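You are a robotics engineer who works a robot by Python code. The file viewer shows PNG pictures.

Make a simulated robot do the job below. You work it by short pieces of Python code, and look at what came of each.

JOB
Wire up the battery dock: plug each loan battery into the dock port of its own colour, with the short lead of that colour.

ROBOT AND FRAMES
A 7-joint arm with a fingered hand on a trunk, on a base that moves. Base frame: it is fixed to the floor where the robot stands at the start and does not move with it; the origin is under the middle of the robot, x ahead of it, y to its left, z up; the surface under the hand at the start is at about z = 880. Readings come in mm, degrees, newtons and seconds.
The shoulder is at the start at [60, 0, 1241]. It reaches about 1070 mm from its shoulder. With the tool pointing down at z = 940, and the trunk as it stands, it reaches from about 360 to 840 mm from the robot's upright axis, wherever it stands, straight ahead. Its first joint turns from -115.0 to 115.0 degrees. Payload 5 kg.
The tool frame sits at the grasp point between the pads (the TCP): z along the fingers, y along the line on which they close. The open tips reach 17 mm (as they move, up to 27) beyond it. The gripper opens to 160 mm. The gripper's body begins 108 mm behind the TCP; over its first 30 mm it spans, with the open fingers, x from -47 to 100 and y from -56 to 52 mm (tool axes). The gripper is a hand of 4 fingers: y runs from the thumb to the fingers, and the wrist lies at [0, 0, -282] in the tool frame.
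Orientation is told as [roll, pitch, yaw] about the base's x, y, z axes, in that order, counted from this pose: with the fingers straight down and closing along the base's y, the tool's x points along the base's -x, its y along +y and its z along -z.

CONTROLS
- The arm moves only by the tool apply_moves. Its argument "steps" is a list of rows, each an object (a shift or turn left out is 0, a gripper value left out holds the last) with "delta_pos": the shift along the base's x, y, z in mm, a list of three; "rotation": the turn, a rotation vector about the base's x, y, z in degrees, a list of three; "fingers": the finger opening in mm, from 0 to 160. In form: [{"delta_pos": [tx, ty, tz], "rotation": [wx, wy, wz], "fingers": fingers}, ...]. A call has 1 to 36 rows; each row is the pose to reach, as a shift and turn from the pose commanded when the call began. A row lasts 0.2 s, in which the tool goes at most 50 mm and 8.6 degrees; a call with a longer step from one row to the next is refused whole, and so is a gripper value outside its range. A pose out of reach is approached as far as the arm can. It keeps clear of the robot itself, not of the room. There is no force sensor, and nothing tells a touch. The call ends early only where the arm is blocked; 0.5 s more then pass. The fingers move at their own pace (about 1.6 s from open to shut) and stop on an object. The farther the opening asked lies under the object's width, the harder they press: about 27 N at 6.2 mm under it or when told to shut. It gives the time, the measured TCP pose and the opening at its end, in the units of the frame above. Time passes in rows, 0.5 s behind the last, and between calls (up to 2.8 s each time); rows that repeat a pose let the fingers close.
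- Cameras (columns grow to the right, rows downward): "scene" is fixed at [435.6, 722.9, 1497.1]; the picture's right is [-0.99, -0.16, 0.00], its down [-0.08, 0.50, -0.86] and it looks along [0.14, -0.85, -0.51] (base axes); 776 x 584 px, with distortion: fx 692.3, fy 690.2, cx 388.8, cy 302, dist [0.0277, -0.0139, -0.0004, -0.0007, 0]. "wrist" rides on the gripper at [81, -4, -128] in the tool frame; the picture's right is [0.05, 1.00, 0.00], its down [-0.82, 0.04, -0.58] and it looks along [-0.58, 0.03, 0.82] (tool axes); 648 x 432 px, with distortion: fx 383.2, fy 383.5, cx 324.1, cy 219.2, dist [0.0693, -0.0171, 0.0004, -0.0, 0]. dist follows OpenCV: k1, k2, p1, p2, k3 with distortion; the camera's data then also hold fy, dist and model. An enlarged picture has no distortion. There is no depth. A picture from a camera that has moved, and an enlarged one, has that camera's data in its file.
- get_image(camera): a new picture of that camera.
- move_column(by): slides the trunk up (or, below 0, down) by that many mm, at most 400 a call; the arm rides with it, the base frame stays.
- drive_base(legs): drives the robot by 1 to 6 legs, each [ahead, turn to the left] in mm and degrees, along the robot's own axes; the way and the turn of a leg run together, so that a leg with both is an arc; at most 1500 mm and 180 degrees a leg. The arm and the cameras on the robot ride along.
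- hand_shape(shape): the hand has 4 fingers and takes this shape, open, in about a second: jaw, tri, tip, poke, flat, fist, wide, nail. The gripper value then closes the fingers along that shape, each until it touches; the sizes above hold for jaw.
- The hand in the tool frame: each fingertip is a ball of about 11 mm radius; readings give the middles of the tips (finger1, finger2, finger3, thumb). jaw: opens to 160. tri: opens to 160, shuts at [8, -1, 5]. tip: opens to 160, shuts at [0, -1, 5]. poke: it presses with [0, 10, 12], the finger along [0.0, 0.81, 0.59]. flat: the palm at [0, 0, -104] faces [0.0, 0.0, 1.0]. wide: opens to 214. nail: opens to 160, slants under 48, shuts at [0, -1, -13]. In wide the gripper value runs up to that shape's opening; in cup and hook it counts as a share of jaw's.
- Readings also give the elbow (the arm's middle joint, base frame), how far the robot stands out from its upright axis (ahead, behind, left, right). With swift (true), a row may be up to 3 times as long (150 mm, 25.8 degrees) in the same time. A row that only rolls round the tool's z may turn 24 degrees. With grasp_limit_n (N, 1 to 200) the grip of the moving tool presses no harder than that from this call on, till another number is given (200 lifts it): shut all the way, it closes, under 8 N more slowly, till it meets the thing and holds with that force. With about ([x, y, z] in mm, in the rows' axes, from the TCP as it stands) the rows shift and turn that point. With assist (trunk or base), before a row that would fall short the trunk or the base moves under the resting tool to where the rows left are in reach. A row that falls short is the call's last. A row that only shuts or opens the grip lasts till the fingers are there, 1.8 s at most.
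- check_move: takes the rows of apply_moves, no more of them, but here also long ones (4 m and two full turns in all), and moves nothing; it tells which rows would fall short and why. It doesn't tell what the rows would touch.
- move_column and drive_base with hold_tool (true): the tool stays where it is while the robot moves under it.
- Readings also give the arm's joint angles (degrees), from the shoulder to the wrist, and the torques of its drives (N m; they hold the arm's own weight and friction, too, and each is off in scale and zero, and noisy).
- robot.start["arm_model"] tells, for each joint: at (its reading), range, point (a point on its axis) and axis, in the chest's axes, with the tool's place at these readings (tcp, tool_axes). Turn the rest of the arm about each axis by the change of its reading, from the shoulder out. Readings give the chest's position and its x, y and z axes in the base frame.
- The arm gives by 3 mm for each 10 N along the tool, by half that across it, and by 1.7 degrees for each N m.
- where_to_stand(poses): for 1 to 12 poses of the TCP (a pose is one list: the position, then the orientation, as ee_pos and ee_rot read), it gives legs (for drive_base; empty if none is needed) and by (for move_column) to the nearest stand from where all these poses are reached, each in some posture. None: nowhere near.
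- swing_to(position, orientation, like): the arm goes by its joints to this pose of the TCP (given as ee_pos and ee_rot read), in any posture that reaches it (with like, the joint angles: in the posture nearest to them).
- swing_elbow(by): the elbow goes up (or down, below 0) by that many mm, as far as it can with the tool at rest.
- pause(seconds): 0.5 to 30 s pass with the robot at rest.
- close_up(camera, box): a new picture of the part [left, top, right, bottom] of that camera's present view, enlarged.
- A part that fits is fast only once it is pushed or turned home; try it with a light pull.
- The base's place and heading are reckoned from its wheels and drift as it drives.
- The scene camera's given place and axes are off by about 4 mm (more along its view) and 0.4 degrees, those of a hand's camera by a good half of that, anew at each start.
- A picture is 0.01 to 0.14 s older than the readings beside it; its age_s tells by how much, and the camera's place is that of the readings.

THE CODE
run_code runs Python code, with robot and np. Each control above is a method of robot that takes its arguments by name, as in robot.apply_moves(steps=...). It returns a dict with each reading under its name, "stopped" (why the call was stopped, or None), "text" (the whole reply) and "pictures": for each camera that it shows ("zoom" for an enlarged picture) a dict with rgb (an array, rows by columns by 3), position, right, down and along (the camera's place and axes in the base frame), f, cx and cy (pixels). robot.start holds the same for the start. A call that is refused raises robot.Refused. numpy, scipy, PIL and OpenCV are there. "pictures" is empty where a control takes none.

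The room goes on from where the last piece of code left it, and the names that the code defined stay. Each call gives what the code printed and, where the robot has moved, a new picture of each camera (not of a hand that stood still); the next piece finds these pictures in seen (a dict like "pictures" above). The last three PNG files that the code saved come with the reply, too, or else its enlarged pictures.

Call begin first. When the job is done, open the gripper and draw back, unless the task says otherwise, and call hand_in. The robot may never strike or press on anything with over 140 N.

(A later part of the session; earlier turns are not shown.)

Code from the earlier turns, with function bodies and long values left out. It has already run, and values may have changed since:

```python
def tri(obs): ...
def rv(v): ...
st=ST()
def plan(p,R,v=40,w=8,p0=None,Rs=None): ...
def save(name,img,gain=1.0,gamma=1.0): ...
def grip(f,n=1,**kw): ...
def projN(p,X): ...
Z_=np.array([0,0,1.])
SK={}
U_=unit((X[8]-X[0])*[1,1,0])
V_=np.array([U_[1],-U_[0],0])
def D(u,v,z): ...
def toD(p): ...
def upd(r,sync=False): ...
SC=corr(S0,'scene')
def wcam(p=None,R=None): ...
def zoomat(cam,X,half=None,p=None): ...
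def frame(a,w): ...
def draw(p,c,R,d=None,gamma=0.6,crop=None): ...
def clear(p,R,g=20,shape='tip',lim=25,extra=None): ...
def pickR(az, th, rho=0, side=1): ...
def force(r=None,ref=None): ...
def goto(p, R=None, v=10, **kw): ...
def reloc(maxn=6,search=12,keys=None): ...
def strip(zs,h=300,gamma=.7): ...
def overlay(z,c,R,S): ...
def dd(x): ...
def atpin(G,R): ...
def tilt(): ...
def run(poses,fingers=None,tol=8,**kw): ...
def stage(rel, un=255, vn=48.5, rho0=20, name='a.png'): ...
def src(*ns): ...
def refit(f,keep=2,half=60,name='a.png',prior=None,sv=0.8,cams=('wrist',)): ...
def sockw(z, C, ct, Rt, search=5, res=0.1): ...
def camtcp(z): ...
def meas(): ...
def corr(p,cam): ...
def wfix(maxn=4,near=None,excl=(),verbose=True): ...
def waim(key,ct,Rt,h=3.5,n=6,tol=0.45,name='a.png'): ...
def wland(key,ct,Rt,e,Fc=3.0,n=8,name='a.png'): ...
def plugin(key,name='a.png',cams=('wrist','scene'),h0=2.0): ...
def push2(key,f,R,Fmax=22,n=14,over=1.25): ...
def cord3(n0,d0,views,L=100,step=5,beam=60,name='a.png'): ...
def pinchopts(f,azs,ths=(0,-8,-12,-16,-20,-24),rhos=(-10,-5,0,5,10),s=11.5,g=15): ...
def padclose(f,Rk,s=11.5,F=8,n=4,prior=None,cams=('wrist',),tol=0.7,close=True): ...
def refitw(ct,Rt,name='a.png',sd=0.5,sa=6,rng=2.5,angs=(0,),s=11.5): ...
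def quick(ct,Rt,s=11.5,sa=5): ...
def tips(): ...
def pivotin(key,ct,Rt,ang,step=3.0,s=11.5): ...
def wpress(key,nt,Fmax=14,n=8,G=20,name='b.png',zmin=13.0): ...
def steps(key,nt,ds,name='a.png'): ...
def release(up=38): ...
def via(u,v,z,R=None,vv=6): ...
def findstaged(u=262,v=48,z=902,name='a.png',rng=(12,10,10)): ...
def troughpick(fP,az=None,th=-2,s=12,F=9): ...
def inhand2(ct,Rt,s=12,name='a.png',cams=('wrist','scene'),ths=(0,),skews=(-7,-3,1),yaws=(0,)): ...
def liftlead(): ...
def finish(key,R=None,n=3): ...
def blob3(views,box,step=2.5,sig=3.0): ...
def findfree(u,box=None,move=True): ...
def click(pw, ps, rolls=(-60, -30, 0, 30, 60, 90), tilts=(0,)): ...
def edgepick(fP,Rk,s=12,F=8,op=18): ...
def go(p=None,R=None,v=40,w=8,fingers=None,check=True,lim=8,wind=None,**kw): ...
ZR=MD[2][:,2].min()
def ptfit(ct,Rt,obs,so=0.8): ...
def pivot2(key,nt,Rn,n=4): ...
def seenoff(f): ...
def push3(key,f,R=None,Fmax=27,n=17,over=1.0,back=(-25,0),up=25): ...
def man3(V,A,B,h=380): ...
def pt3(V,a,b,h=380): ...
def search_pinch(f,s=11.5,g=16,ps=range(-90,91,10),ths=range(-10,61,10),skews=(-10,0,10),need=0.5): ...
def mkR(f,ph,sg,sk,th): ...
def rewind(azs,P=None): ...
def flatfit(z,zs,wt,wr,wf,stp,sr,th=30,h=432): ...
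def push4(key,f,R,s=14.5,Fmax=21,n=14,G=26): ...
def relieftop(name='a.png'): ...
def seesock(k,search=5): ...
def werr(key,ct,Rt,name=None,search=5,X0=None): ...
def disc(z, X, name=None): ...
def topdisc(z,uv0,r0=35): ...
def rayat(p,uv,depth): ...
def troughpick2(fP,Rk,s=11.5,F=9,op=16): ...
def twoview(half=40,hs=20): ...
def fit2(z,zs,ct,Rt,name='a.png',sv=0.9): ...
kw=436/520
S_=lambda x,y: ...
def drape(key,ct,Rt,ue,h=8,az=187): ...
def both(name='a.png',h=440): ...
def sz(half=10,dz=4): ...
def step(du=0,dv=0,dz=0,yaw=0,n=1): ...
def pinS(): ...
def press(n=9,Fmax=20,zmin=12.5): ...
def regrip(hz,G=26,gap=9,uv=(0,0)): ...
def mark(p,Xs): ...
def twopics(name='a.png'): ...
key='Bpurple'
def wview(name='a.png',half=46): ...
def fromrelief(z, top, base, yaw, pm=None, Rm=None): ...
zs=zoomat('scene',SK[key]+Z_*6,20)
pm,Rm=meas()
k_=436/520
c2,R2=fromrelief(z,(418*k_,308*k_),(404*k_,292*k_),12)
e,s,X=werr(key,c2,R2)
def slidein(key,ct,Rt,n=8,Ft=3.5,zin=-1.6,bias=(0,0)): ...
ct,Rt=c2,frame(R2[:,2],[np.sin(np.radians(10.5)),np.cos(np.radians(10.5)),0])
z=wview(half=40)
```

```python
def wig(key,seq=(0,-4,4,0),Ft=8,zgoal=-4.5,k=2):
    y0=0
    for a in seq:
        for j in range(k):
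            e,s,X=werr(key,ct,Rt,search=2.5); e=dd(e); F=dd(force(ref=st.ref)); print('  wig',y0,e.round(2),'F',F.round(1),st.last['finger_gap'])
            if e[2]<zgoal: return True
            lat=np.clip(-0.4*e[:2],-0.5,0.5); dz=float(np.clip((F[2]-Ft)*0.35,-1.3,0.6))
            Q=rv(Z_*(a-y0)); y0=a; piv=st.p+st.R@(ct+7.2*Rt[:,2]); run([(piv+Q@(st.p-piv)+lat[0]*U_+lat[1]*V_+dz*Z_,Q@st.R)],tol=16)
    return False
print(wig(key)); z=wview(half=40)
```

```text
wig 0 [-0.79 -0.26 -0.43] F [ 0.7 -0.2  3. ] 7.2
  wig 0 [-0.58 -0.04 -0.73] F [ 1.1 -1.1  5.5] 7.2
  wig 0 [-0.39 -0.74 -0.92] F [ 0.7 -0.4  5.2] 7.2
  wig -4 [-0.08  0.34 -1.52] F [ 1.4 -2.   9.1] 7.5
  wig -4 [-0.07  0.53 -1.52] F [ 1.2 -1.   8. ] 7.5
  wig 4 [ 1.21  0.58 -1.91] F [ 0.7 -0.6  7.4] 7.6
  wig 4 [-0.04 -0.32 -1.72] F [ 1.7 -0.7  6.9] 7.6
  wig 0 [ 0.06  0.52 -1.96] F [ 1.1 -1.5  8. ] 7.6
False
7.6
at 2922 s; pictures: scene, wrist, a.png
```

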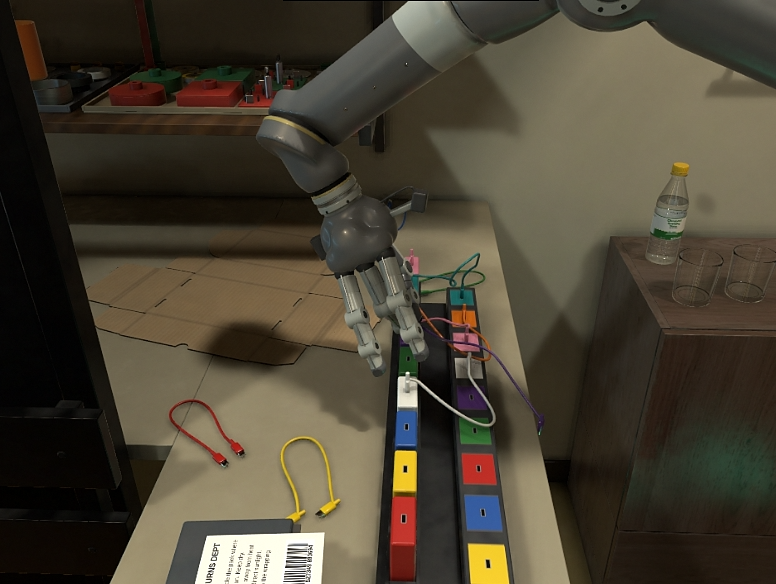

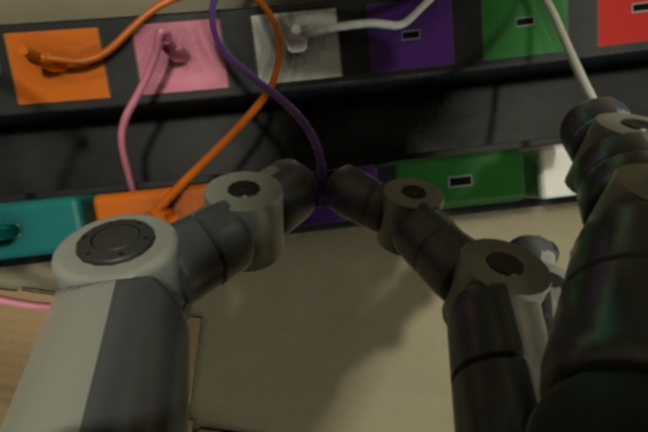

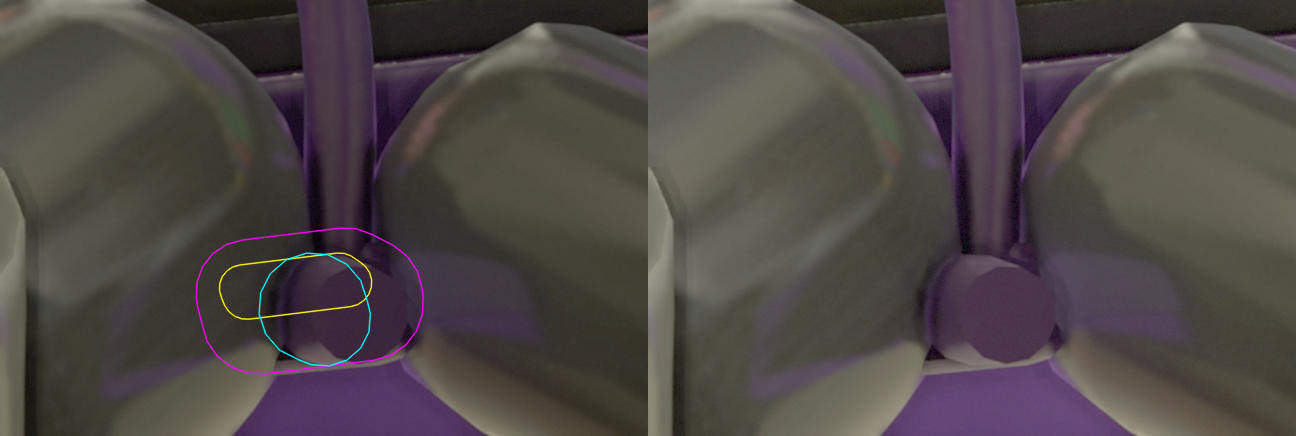

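```python
def stat(tag=''):
    e,s,X=werr(key,ct,Rt,search=2.5); e=dd(e); F=dd(force(ref=st.ref)); print('  ',tag,e.round(2),'F',F.round(1),st.last['finger_gap']); return e,F
def crop(half=40):
    pm,Rm=meas(); z=zoomat('wrist',pm+Rm@np.array([-1,-1,8]),half); st.zc=z; return draw(z,pm+Rm@ct,Rm@Rt,gamma=.42)[160:436,170:470]
ims=[]
for d in ((0,0,3.0),(0.8,-0.2,1.5),(0.9,0,0),(0,0,-2),(0,0,-1.5),(0,0,-1.3)):
    run([(st.p+d[0]*U_+d[1]*V_+d[2]*Z_,st.R)],tol=16); e,F=stat(); ims.append(crop())
save('a.png',np.vstack([np.hstack(ims[:3]),np.hstack(ims[3:])]))
```

```text
[-0.6   0.05 -1.52] F [ 0.4 -0.2  3.3] 7.6
    [ 0.25 -0.85 -1.67] F [-0.4 -0.8  1.8] 7.5
    [ 1.29 -1.19 -1.47] F [-0.8 -0.9  2.3] 7.5
    [ 1.31 -1.01 -1.77] F [-0.4 -0.8  3.6] 7.5
    [ 1.06 -0.76 -1.91] F [ 0.1 -1.8  7.6] 7.6
    [ 1.51 -0.02 -2.31] F [ 1.1 -1.9  9.1] 7.6
at 2925 s; pictures: scene, wrist, a.png
```

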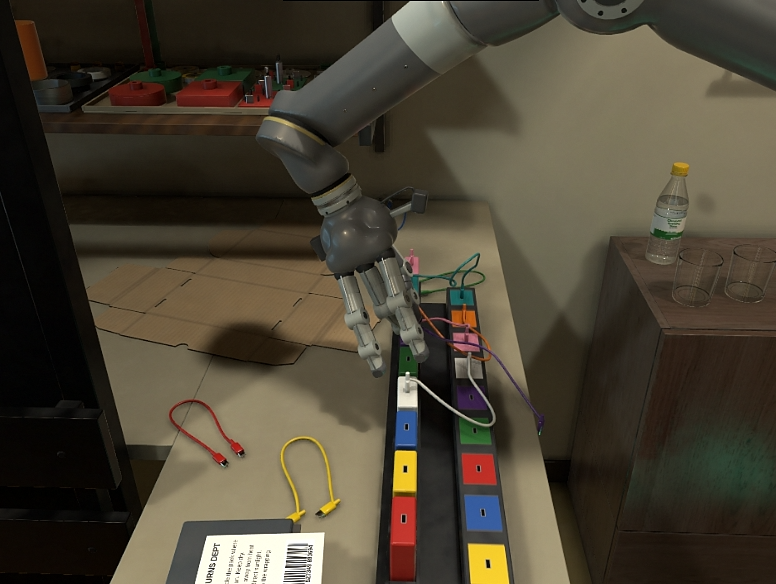

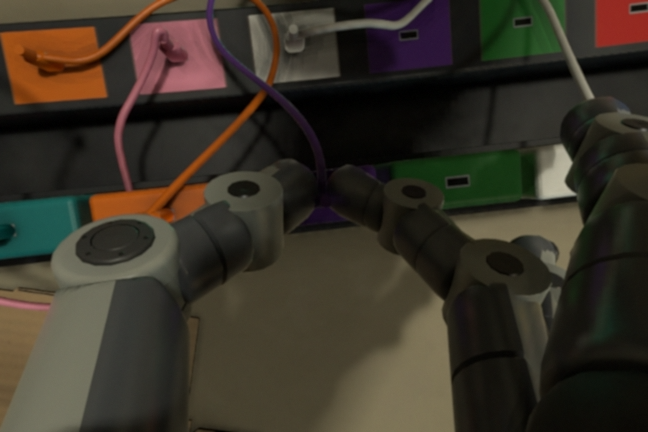

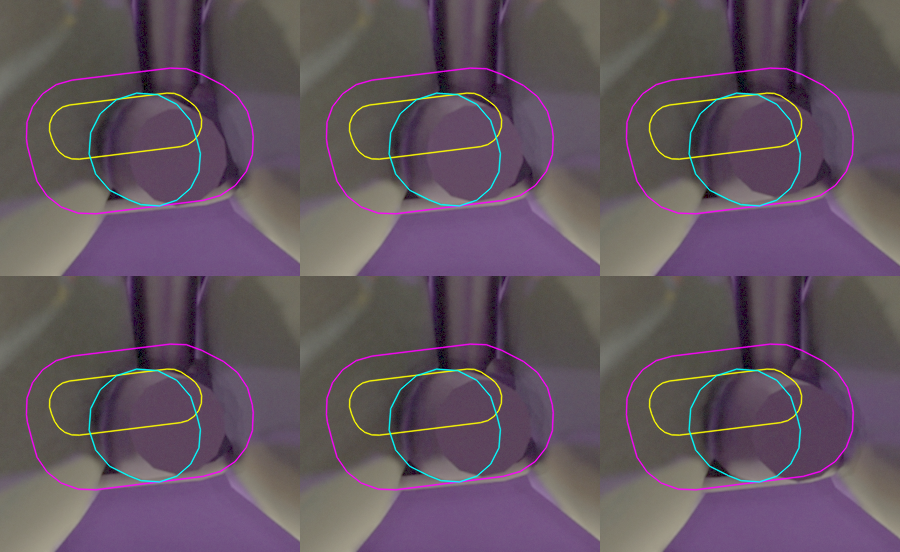

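```python
ims=[]
for d in ((-1.3,0,0.6),(-1.3,0,0),(-1.2,0,0),(-1.0,0,0),(0,0,-1.0),(0,0,-1.0)):
    run([(st.p+d[0]*U_+d[1]*V_+d[2]*Z_,st.R)],tol=16); e,F=stat(); ims.append(crop())
save('a.png',np.vstack([np.hstack(ims[:3]),np.hstack(ims[3:])]))
```

```text
[ 1.02 -0.48 -2.11] F [ 1.4 -0.6  6.8] 7.6
    [ 0.32 -0.84 -2.3 ] F [ 2.4 -1.2  7.7] 7.6
    [-0.64 -1.01 -2.25] F [ 3.2 -0.8  8.6] 7.6
    [-1.04 -1.46 -2.5 ] F [ 3.2 -0.4  8.5] 7.7
    [-0.43 -0.69 -3.36] F [ 3.3 -1.5 10.2] 7.9
    [-0.67 -0.78 -3.6 ] F [ 3.5 -1.6 10.9] 8.0
at 2928 s; pictures: scene, wrist, a.png
```

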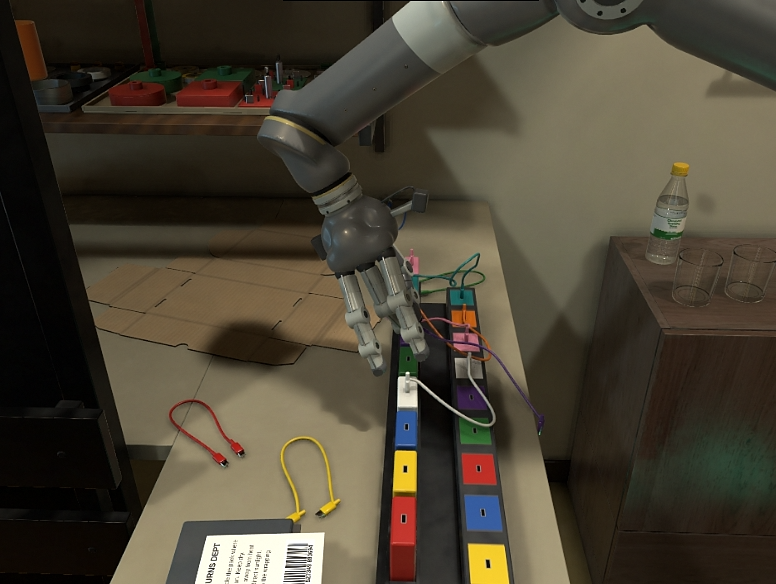

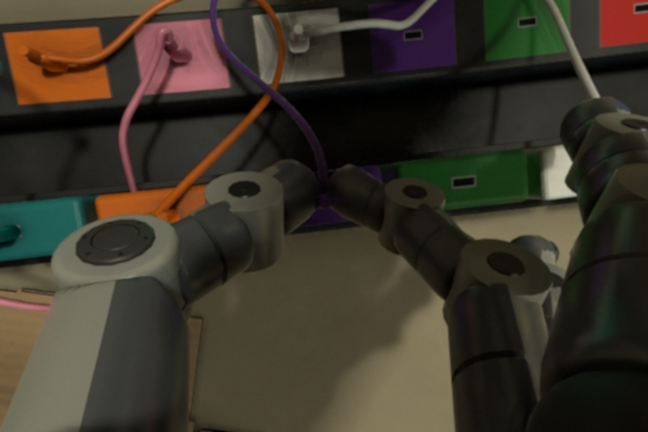

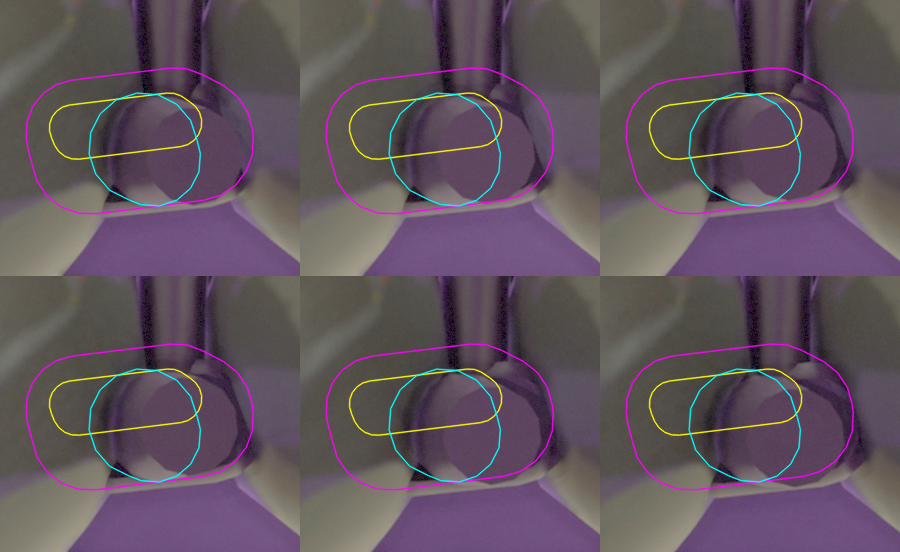

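```python
ims=[]; sg=1 if dd(rv(V_*5)@Z_)[0]<0 else -1
for i in range(6):
    Q=rv(V_*sg*2.4) if i<3 else np.eye(3); piv=st.p+st.R@(ct+7.2*Rt[:,2]); F=dd(force(ref=st.ref))
    run([(piv+Q@(st.p-piv)+U_*np.clip(F[0]*0.25,-0.8,0.8)+V_*np.clip(F[1]*0.2,-0.5,0.5)+Z_*float(np.clip((F[2]-9.5)*0.35,-1.2,0.6)),Q@st.R)],tol=16); e,F=stat(); ims.append(crop())
save('a.png',np.vstack([np.hstack(ims[:3]),np.hstack(ims[3:])]))
```

```text
[-0.64 -0.89 -3.38] F [ 2.4 -0.8  8.6] 8.1
    [ 0.3  -0.91 -3.57] F [ 0.6 -0.7  7.7] 8.1
    [-0.19 -1.42 -3.75] F [ 1.4 -1.4  8.3] 8.1
    [-0.03 -1.72 -4.2 ] F [ 0.7 -1.1  9.6] 8.1
    [-0.14 -1.79 -4.2 ] F [ 0.8 -1.1  9. ] 8.1
    [-0.46 -2.06 -4.06] F [ 0.6 -0.8  9.3] 8.2
at 2931 s; pictures: scene, wrist, a.png
```

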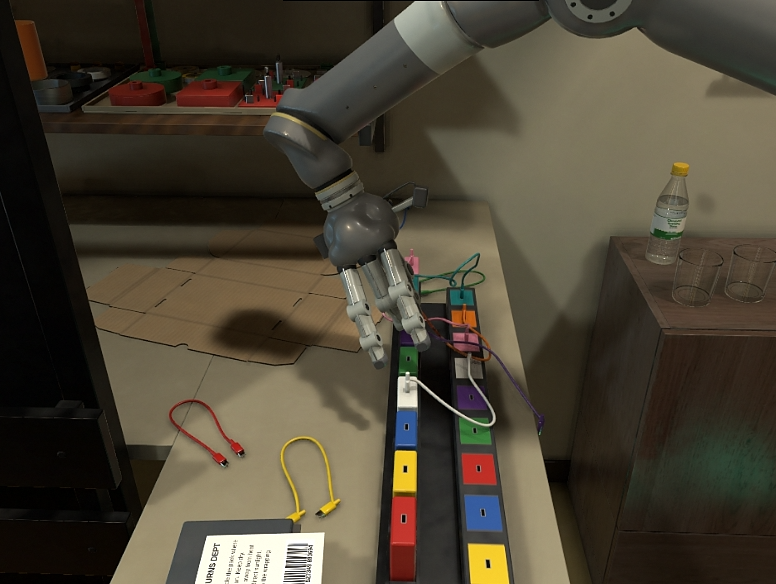

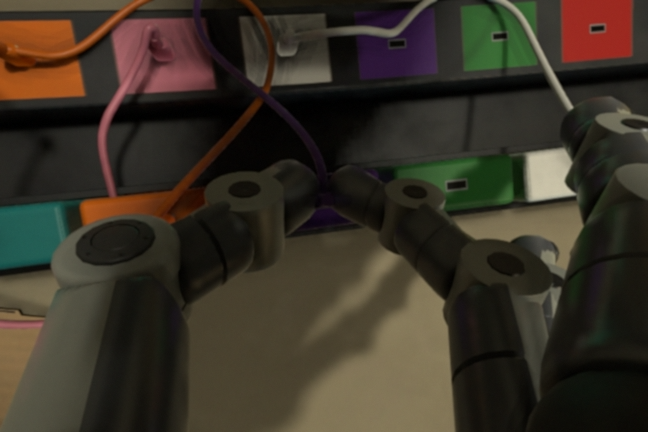

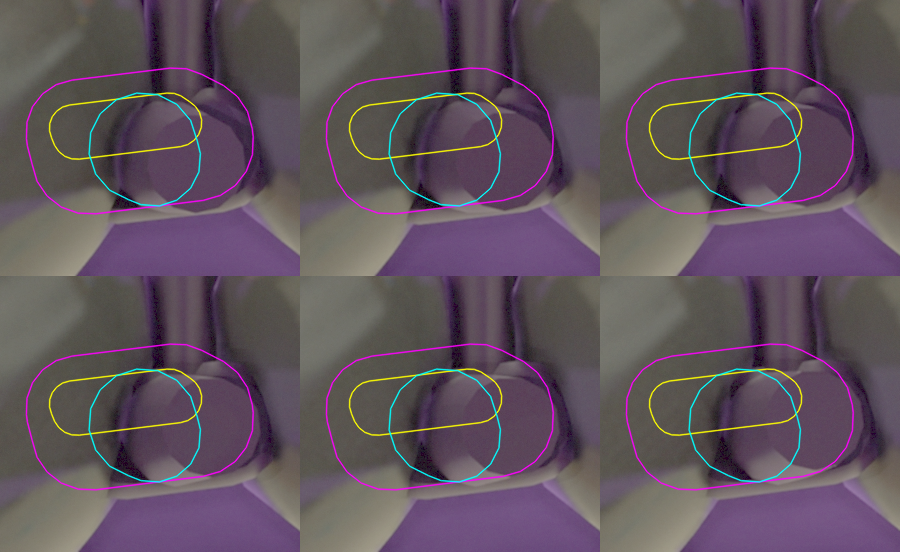

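```python
run([(st.p+V_*1.8+Z_*1.3,st.R)],tol=16); stat()
pivot2(key,np.array([-1.5,-1,4.3]),pickR(178,-2,5),n=6)
pm,Rm=meas(); z=zoomat('wrist',SK[key]+Z_*12,46); save('a.png',np.hstack([overlay(z,pm,Rm,SK[key])['rgb'],255*(z['rgb']/255.)**.42])); print(st.last['finger_gap'],pinS())
```

```text
[ 0.03 -1.11 -4.28] F [ 0.7 -2.1  8. ] 8.2
pivot by [-31.42  -7.88   0.  ]
   [-1.1 -1.9 15.1] [ 0.4 -2.   7.8]
   [-1.  -3.1 14.8] [ 0.8 -3.9 11.3]
   [-1.  -3.8 14.6] [ 0.9 -5.  13.3]
   [-2.3 -3.2 14. ] [ 1.2 -4.3 11.9]
   [-1.5 -5.6 14.4] [ 2.  -7.5 17.2]
   [-2.4 -3.2 14. ] [ 0.8 -5.6 15.8]
6.4 [-2.71 -4.7  13.25]
at 2935 s; pictures: scene, wrist, a.png
```

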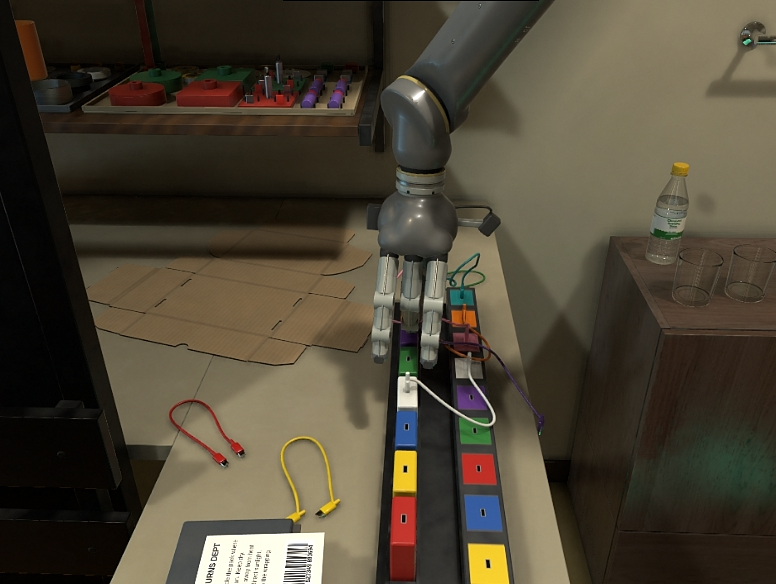

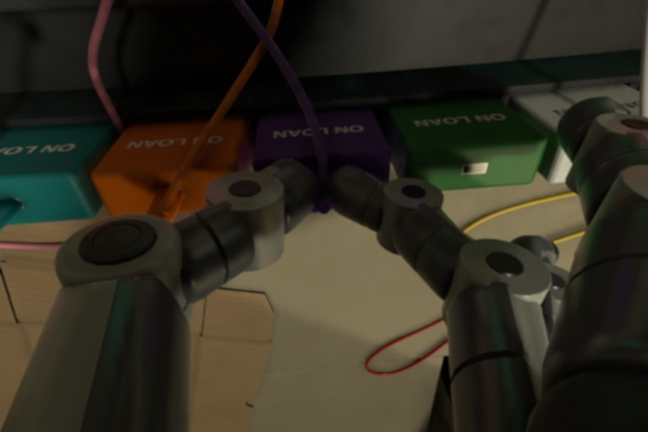

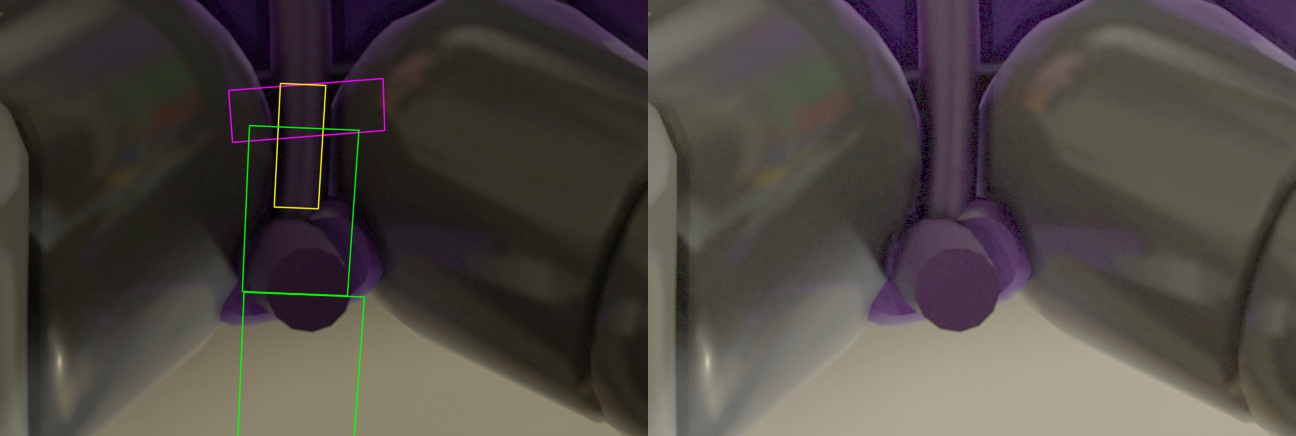

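```python
st.nb=None
run(plan(st.p+Z_*9+V_*1,st.R,v=3),tol=20); print(dd(force(ref=st.ref)),pinS()); run(plan(st.p+Z_*25,st.R,v=6),tol=20); run(plan(st.p+V_*10,st.R,v=8),tol=20)
Xs,s,zz=seesock('Bpurple'); print(dd(Xs-SK['Bpurple']),s); Xs,s,_=seesock('Bgreen'); print(dd(Xs-SK['Bgreen']),s)
pm,Rm=meas(); z=zoomat('wrist',pm+Rm@np.array([-1,-1,8]),60); zs=zoomat('scene',pm-Z_*14,26); save('a.png',strip([z,zs],500),gamma=.45); print(st.last['finger_gap'])
```

```text
[ 1.1  -5.55 14.71] [-2.65 -3.35 19.63]
[ 0.58 -0.53  0.  ] 2.8520236015319824
[ 0.73 -0.8   0.  ] 2.802624464035034
3.8
at 2939 s; pictures: scene, wrist, a.png
```

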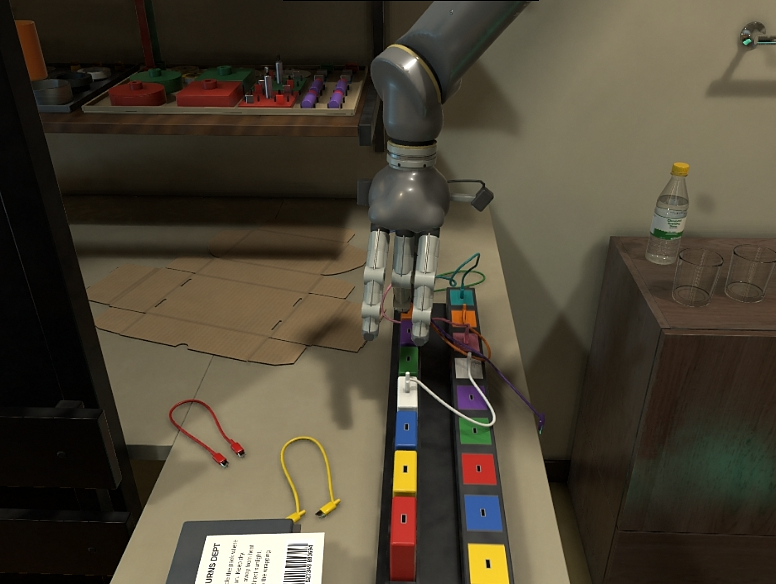

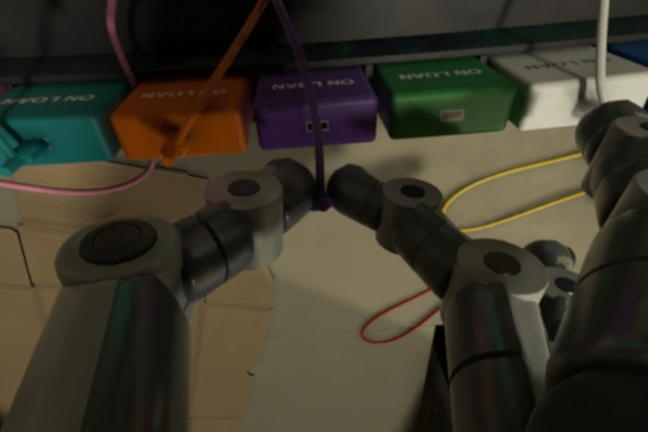

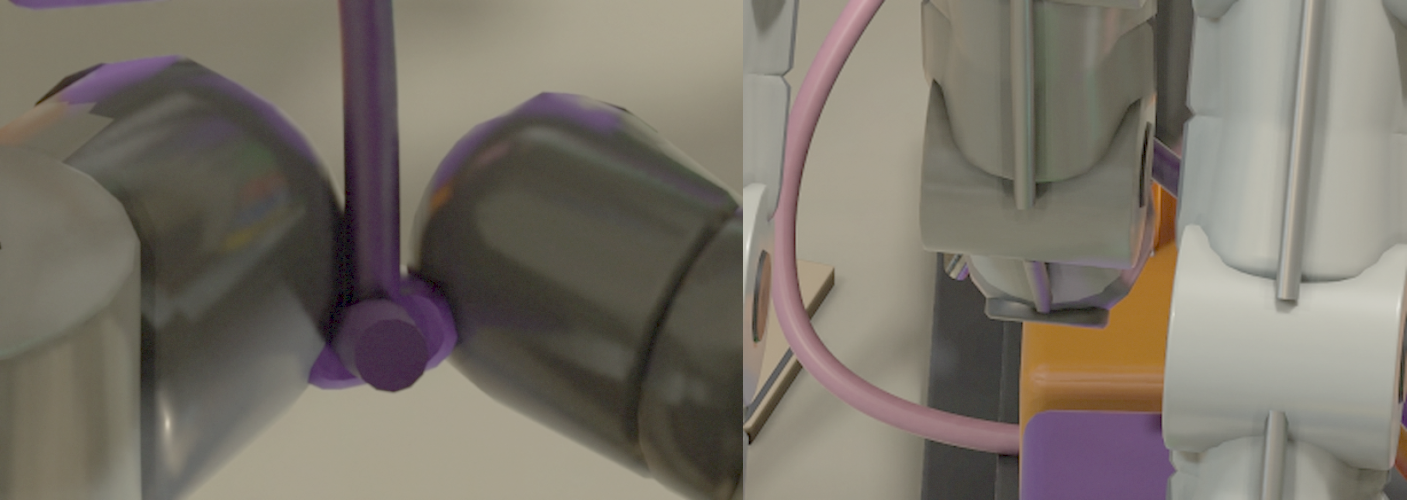

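```python
go(D(-50,40,1100),v=12,check=False); go(D(-20,-20,1190),pickR(187,0,0),v=12,w=4); go(D(60,-50,1230),v=14); upd(robot.pause(seconds=1)); print(st.last['finger_gap'])
```

```text
3.9
at 2950 s; pictures: scene, wrist
```

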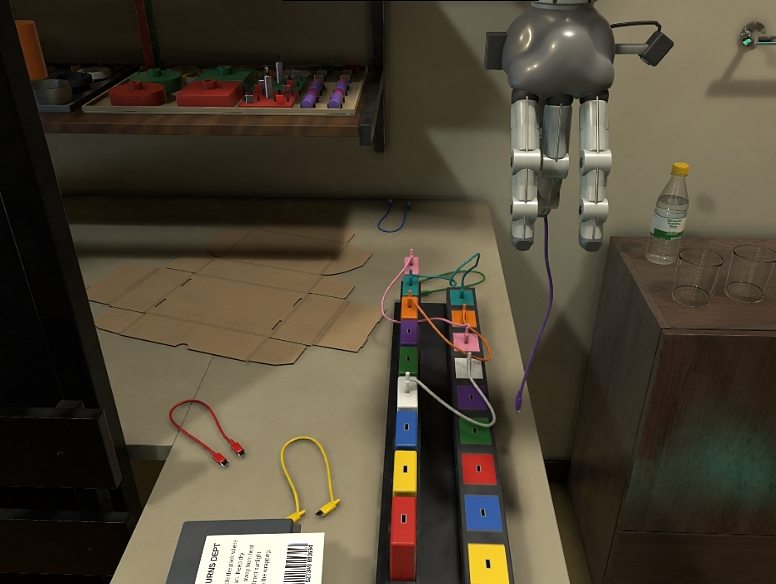

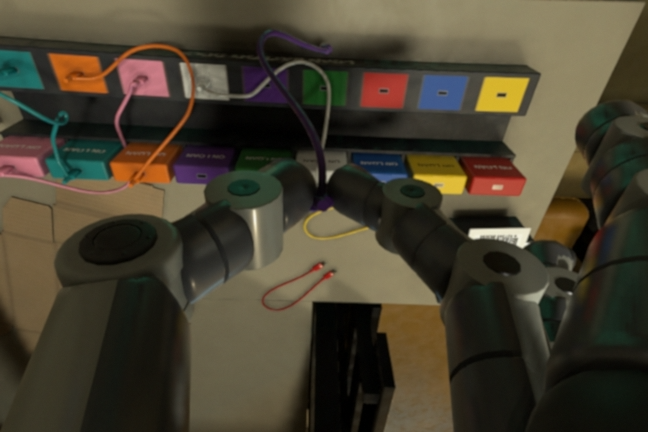

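```python
X,e=tri([(wcam(),326,49),(SC,519,400)]); rel=toD(X)-toD(meas()[0]); print(toD(X),e,rel); reloc()
def layend(rel):
    zt=881+16-rel[2]; du,dv=rel[0],rel[1]
    go(D(200,-30,max(zt+70,1215)),v=16); go(D(345-du,30-dv,zt+45),v=14); upd(robot.pause(seconds=1.5))
    for P_ in ((344-du,45-dv,zt),(342-du,5-dv,zt-48),(332,-25,1045),(305,-45,1005),(270,-15,985),(256,40,985)): go(D(*P_),v=10)
layend(rel); print(st.last['finger_gap'])
```

```text
[ 65.56 -50.4  970.26] [0.29, 0.29] [   3.53   -1.4  -259.48]
reloc ['Pblue', 'Pyellow', 'Bred'] [ 0.69 -1.23  0.17 -0.   -0.01 -0.07] res 0.3 ok True
0.1
at 2973 s; pictures: scene, wrist, 6428_zoom.png, 6429_zoom.png, 6430_zoom.png
```

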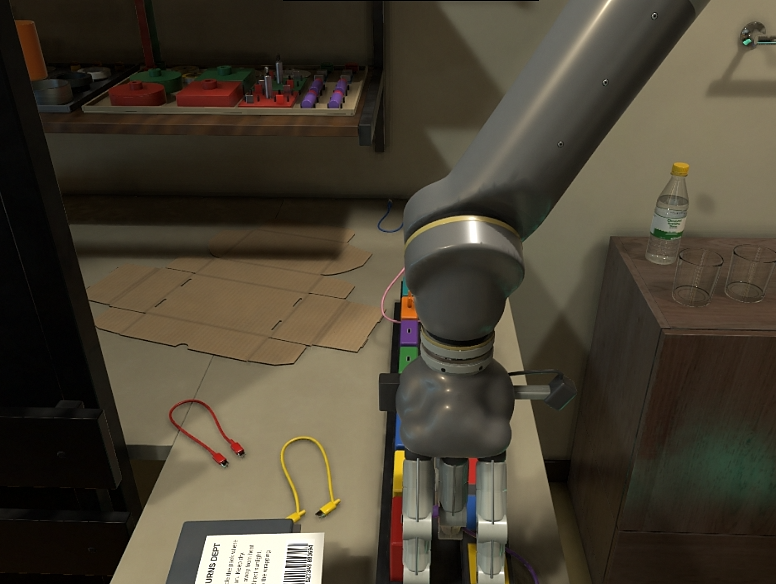

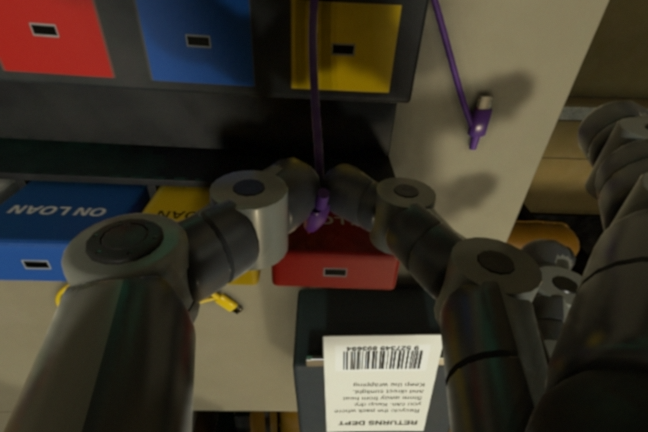

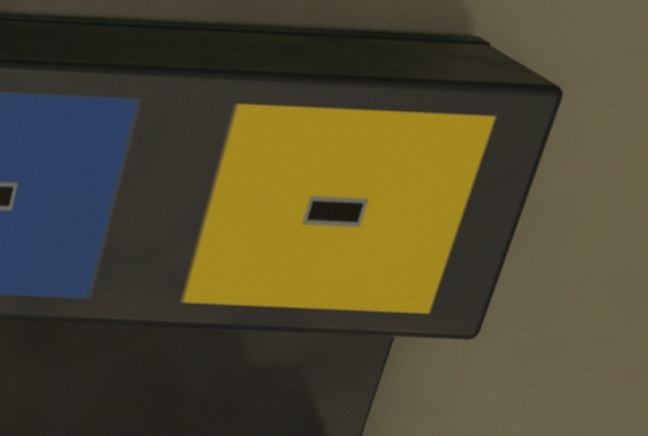

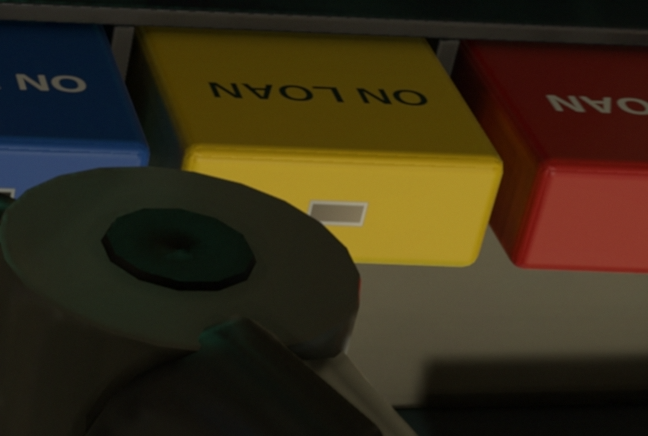

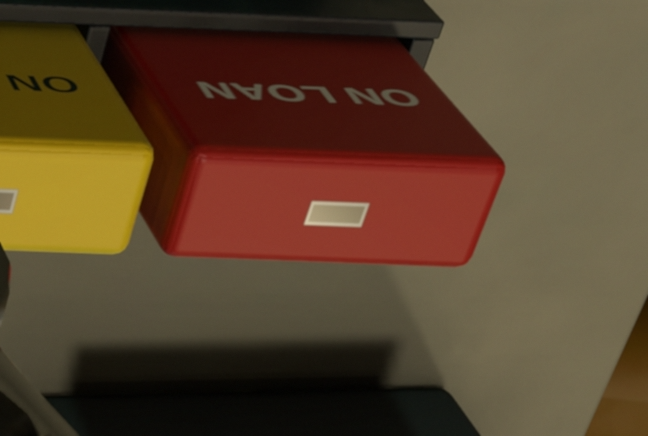

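```python
Rk=pickR(187,0,0); G=D(256,38,926); print(clear(atpin(G,Rk),Rk,18,'tip',10))
goto(atpin(G+Z_*50-V_*3,Rk),Rk,v=10,check=False); goto(atpin(G+Z_*15-V_*2,Rk),Rk,v=8,check=False); goto(atpin(G,Rk),Rk,v=5,check=False); z1=zoomat('wrist',G,60)
grip(18,3); z2=zoomat('wrist',G,60); run(plan(st.p+Z_*45,st.R,v=8)); z3=zoomat('wrist',G,60)
save('b.png',strip([z1,z2,z3],300),gamma=.5)
run(plan(st.p+Z_*50,st.R,v=15)); go(D(235,-50,1020),pickR(130,0,15),v=20,w=6); go(D(235,-60,990),pickR(100,0,22),v=20,w=6); reloc()
fP=findstaged(u=256,v=46,z=901,rng=(8,9,9))
```

```text
[(1.3, 'thumb', 'dock'), (2.5, 'finger', 'dock')]
reloc ['Ppurple', 'Pgreen', 'Pred', 'Pyellow', 'Byellow', 'Bred'] [-0.63  1.    0.71 -0.05  0.01  0.07] res 0.8 ok True
plug c [249.23  43.32 910.77] a [ 0.01  0.01 -1.  ] w [-0.41  0.91  0.  ] score 0.64 offs [-0.02  0.02 -0.01]
at 2985 s; pictures: scene, wrist, b.png, a.png
```

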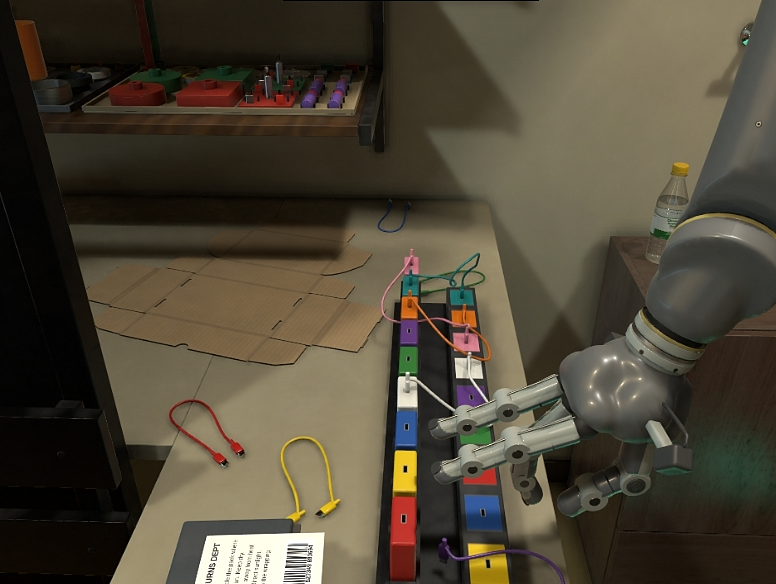

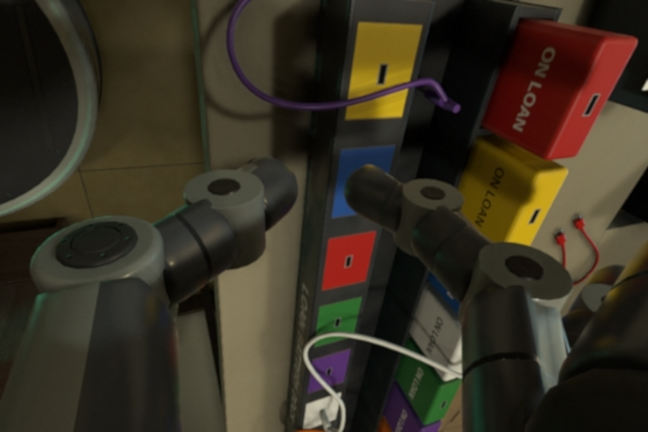

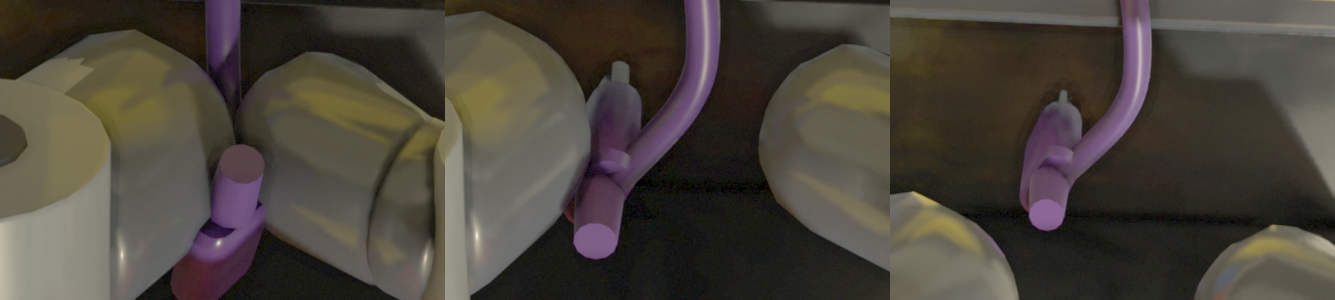

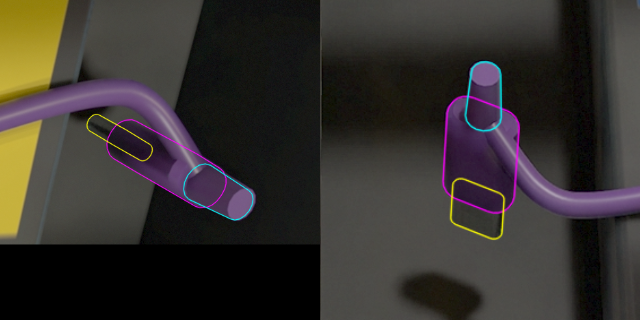

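```python
G=fP['c']-11.5*fP['R'][:,2]
for az in (168,172,176): Rk=pickR(az,-5,0); print(az,clear(atpin(G,Rk),Rk,15,'tip',6)[:3])
Rk=pickR(175,-5,0); c_=clear(atpin(G,Rk),Rk,15,'tip',6); assert not c_ or c_[0][0]>0
ct,Rt=troughpick2(fP,Rk,s=11.5,F=10,op=15)
```

```text
168 [(-0.7, 'thumb', 'dock'), (2.7, 'finger', 'bats'), (2.8, 'finger', 'rack')]
172 [(0.5, 'thumb', 'dock'), (4.9, 'finger', 'rack')]
176 [(1.8, 'thumb', 'dock')]
[(1.4, 'thumb', 'dock'), (6.4, 'finger', 'rack')]
refit c [249.4   43.09 911.1 ] as seen now [249.7   42.07 910.74] a [ 0.01  0.01 -1.  ] w [-0.4   0.91  0.  ] score 0.64
refit c [249.43  43.09 911.13] as seen now [250.08  42.32 910.76] a [ 0.    0.01 -1.  ] w [-0.4   0.91  0.  ] score 0.64
  pinch error (tool) [ 0.76 -2.03 10.36]
refit c [249.35  43.14 911.05] as seen now [249.36  42.56 910.86] a [ 0.01  0.01 -1.  ] w [-0.4   0.92  0.  ] score 0.65
  pinch error (tool) [ 0.82  1.64 -0.87]
refit c [249.34  43.15 911.02] as seen now [249.34  42.57 910.8 ] a [ 0.01  0.01 -1.  ] w [-0.4   0.92  0.  ] score 0.65
  pinch error (tool) [ 0.74  1.52 -0.91]
refit c [249.45  43.04 911.17] as seen now [250.07  42.   910.67] a [ 0.01  0.01 -1.  ] w [-0.41  0.91  0.  ] score 0.64
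  pinch error (tool) [-1.01 -0.37  0.75]
refit c [249.44  43.06 911.14] as seen now [250.05  42.05 910.66] a [ 0.01  0.01 -1.  ] w [-0.4   0.91  0.  ] score 0.64
  pinch error (tool) [-0.92 -0.24  0.74]
gap 0.0 [[29.8, 114.6, -6.9], [-0.4, 9.1, 6.1], [-29.7, 114.2, -7.1], [0.0, -13.2, 4.4]]
at 2998 s; pictures: scene, wrist, b.png
```

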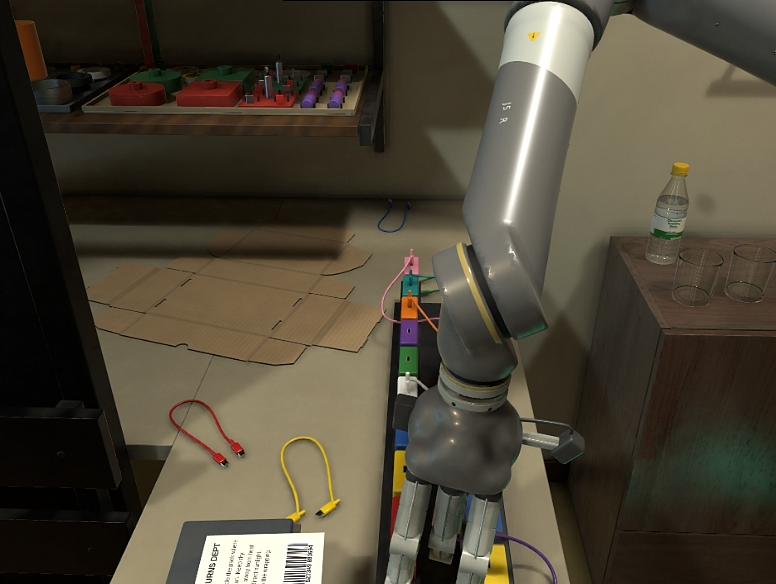

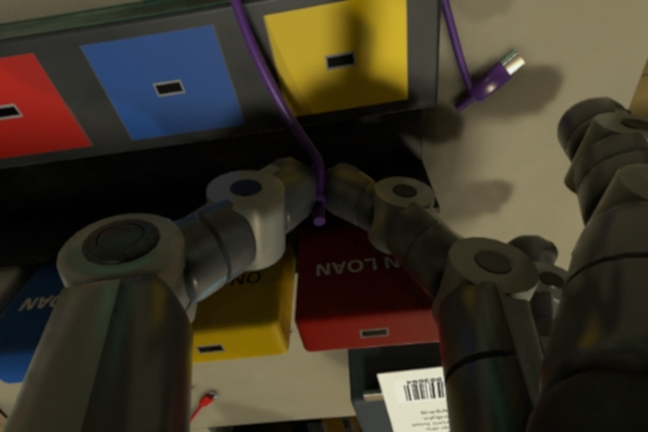

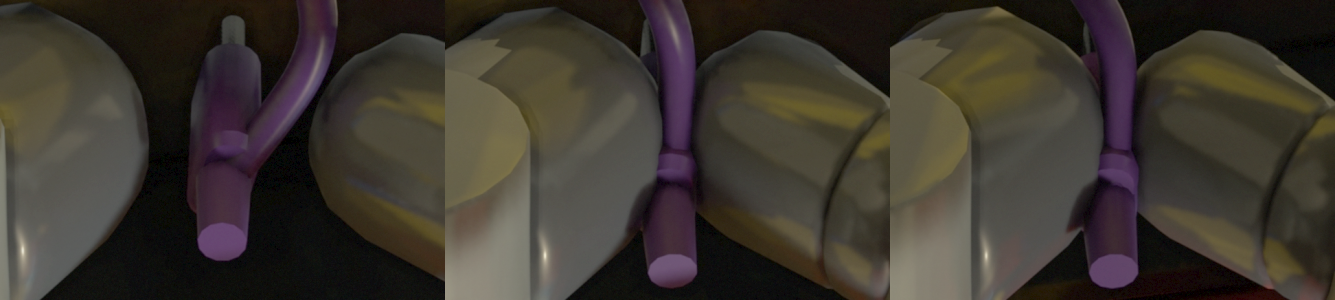

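```python
def liftlead2():
    run(plan(st.p+Z_*70,st.R,v=10)); go(D(250,0,1130),v=14,check=False); go(D(160,-30,1215),pickR(155,0,0),v=14,w=5); go(D(60,-50,1235),pickR(128,0,0),v=14,w=5); upd(robot.pause(seconds=1.5)); print(st.last['finger_gap'])
liftlead2(); z,zs=twopics()
```

```text
0.0
at 3013 s; pictures: scene, wrist, a.png
```

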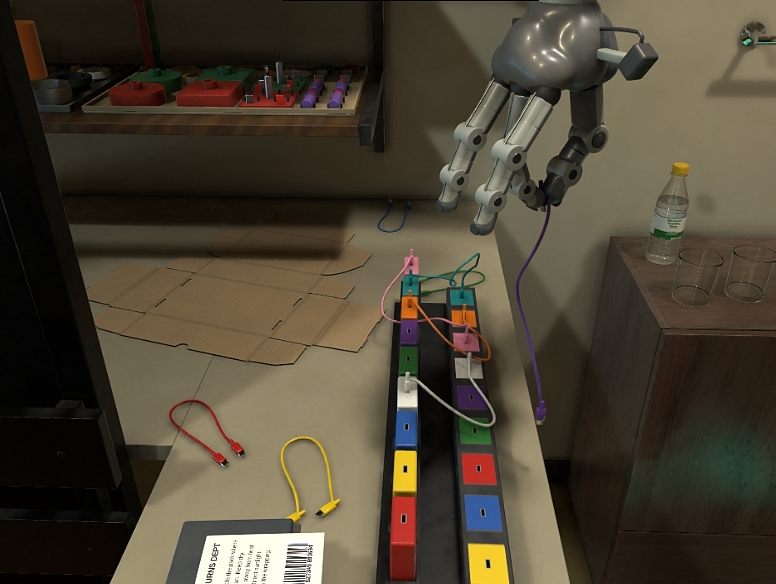

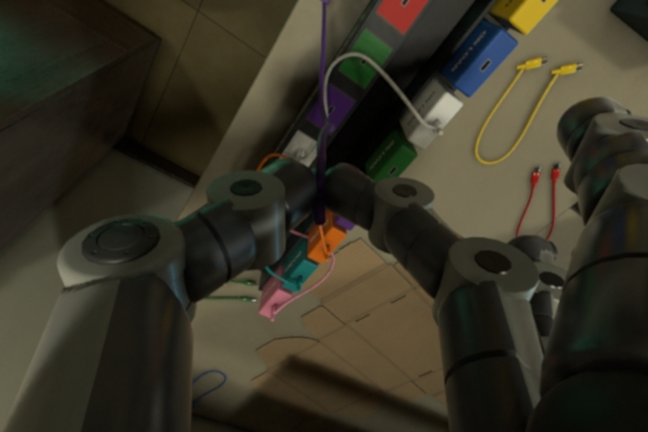

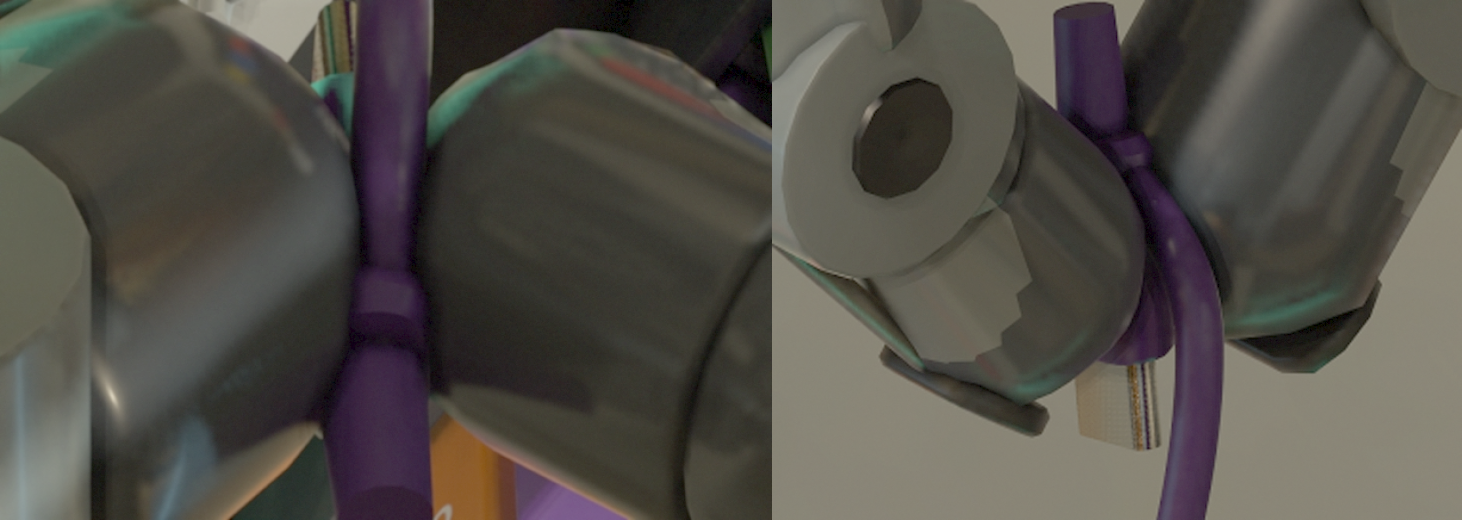

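```python
pm,Rm=meas(); z2=zoomat('wrist',pm+Rm@np.array([0,-1,5]),58)
def reproj(z,uv,z2): return projN(z2,rayat(z,np.array(uv)*kw,150))[0]
obs=[(z2,[0,0,ZR],reproj(z,(386,522),z2)),(z2,[3.9,0,7.1],reproj(z,(343,0),z2)),(zs,[0,0,ZR],S_(1084,9)),(zs,[3.2,0,7.2],S_(1143,447)),(zs,[-3.6,0,7.2],S_(1087,433))]
ct,Rt=ptfit(np.array([1,-2,17.]),frame(np.array([0.2,-0.05,1.]),[1.,0,0]),obs,so=0.7)
c2,R2=fit2(z2,zs,ct,Rt,sv=0.6)
```

```text
in hand [ 0.52 -2.88 14.72] theta 11.0 skew -4.6 w [ 0.98  0.01 -0.19] res [-0.12 -0.07  0.18  0.1  -0.11  0.17  0.19 -0.04 -0.04 -0.12] [ 0.93  0.09 -0.01]
in hand [ 0.12 -3.17 15.45] theta 10.2 skew -5.3 w [ 0.98  0.05 -0.17] score 0.65 [ 0.64 -0.22  0.37] pads [  1.77   0.61 -10.42]
at 3013 s; pictures: a.png
```

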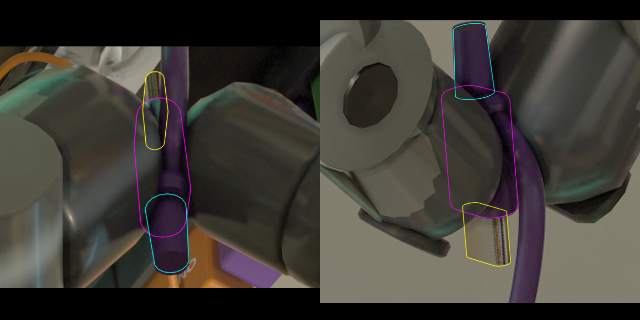

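```python
ct=np.array([0.2,-3.1,15.3]); Rt=frame(R2[:,2],[1.,0,-0.18]); key='Bpurple'
drape(key,ct,Rt,-25,h=9,az=97); st.ref=st.last; e,s,X=werr(key,ct,Rt); print(dd(e),dd(X-SK[key]),s); zs=both()
```

```text
[0.   1.   0.09] [-0.18  0.09 -0.98] [(2.2, 'thumb', 'bats'), (4.8, 'finger', 'bats')]
Traceback (most recent call last):
  File "code472", line 2, in <module>
    drape(key,ct,Rt,-25,h=9,az=97); st.ref=st.last; e,s,X=werr(key,ct,Rt); print(dd(e),dd(X-SK[key]),s); zs=both()
    ~~~~~^^^^^^^^^^^^^^^^^^^^^^^^^
  File "code404", line 5, in drape
    go(D(ue,-165,1070),v=14); go(D(ue,-90,1060),v=10); go(D((ue+ub)/2,20,1050),v=10)
    ~~^^^^^^^^^^^^^^^^^^^^^^
  File "code306", line 5, in go
    return _go0(p,R,v,w,fingers,check,lim,wind,**kw)
  File "code47", line 28, in go
    if 'every row is in reach' not in t: raise RuntimeError('check_move: '+t[:600])
                                         ^^^^^^^^^^^^^^^^^^^^^^^^^^^^^^^^^^^^^^^^^^
RuntimeError: check_move: would fall short: row 4, 5, 6, 7, 8, 9, 10, 11 (row 4: joint 4 at its end (1 is at the shoulder); short by 8.0 mm and 0.0 degrees; the last pose is in reach with the trunk moved by -100.0 mm; with assist the robot looks for a place from which the rows are in reach)
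fingertips at the last pose, as now bent (base frame): [[387.0, -19.0, 1068.0], [305.0, -60.0, 1064.0], [392.0, -78.0, 1078.0], [283.0, -62.0, 1064.0]]
at 3020 s; pictures: scene, wrist
```

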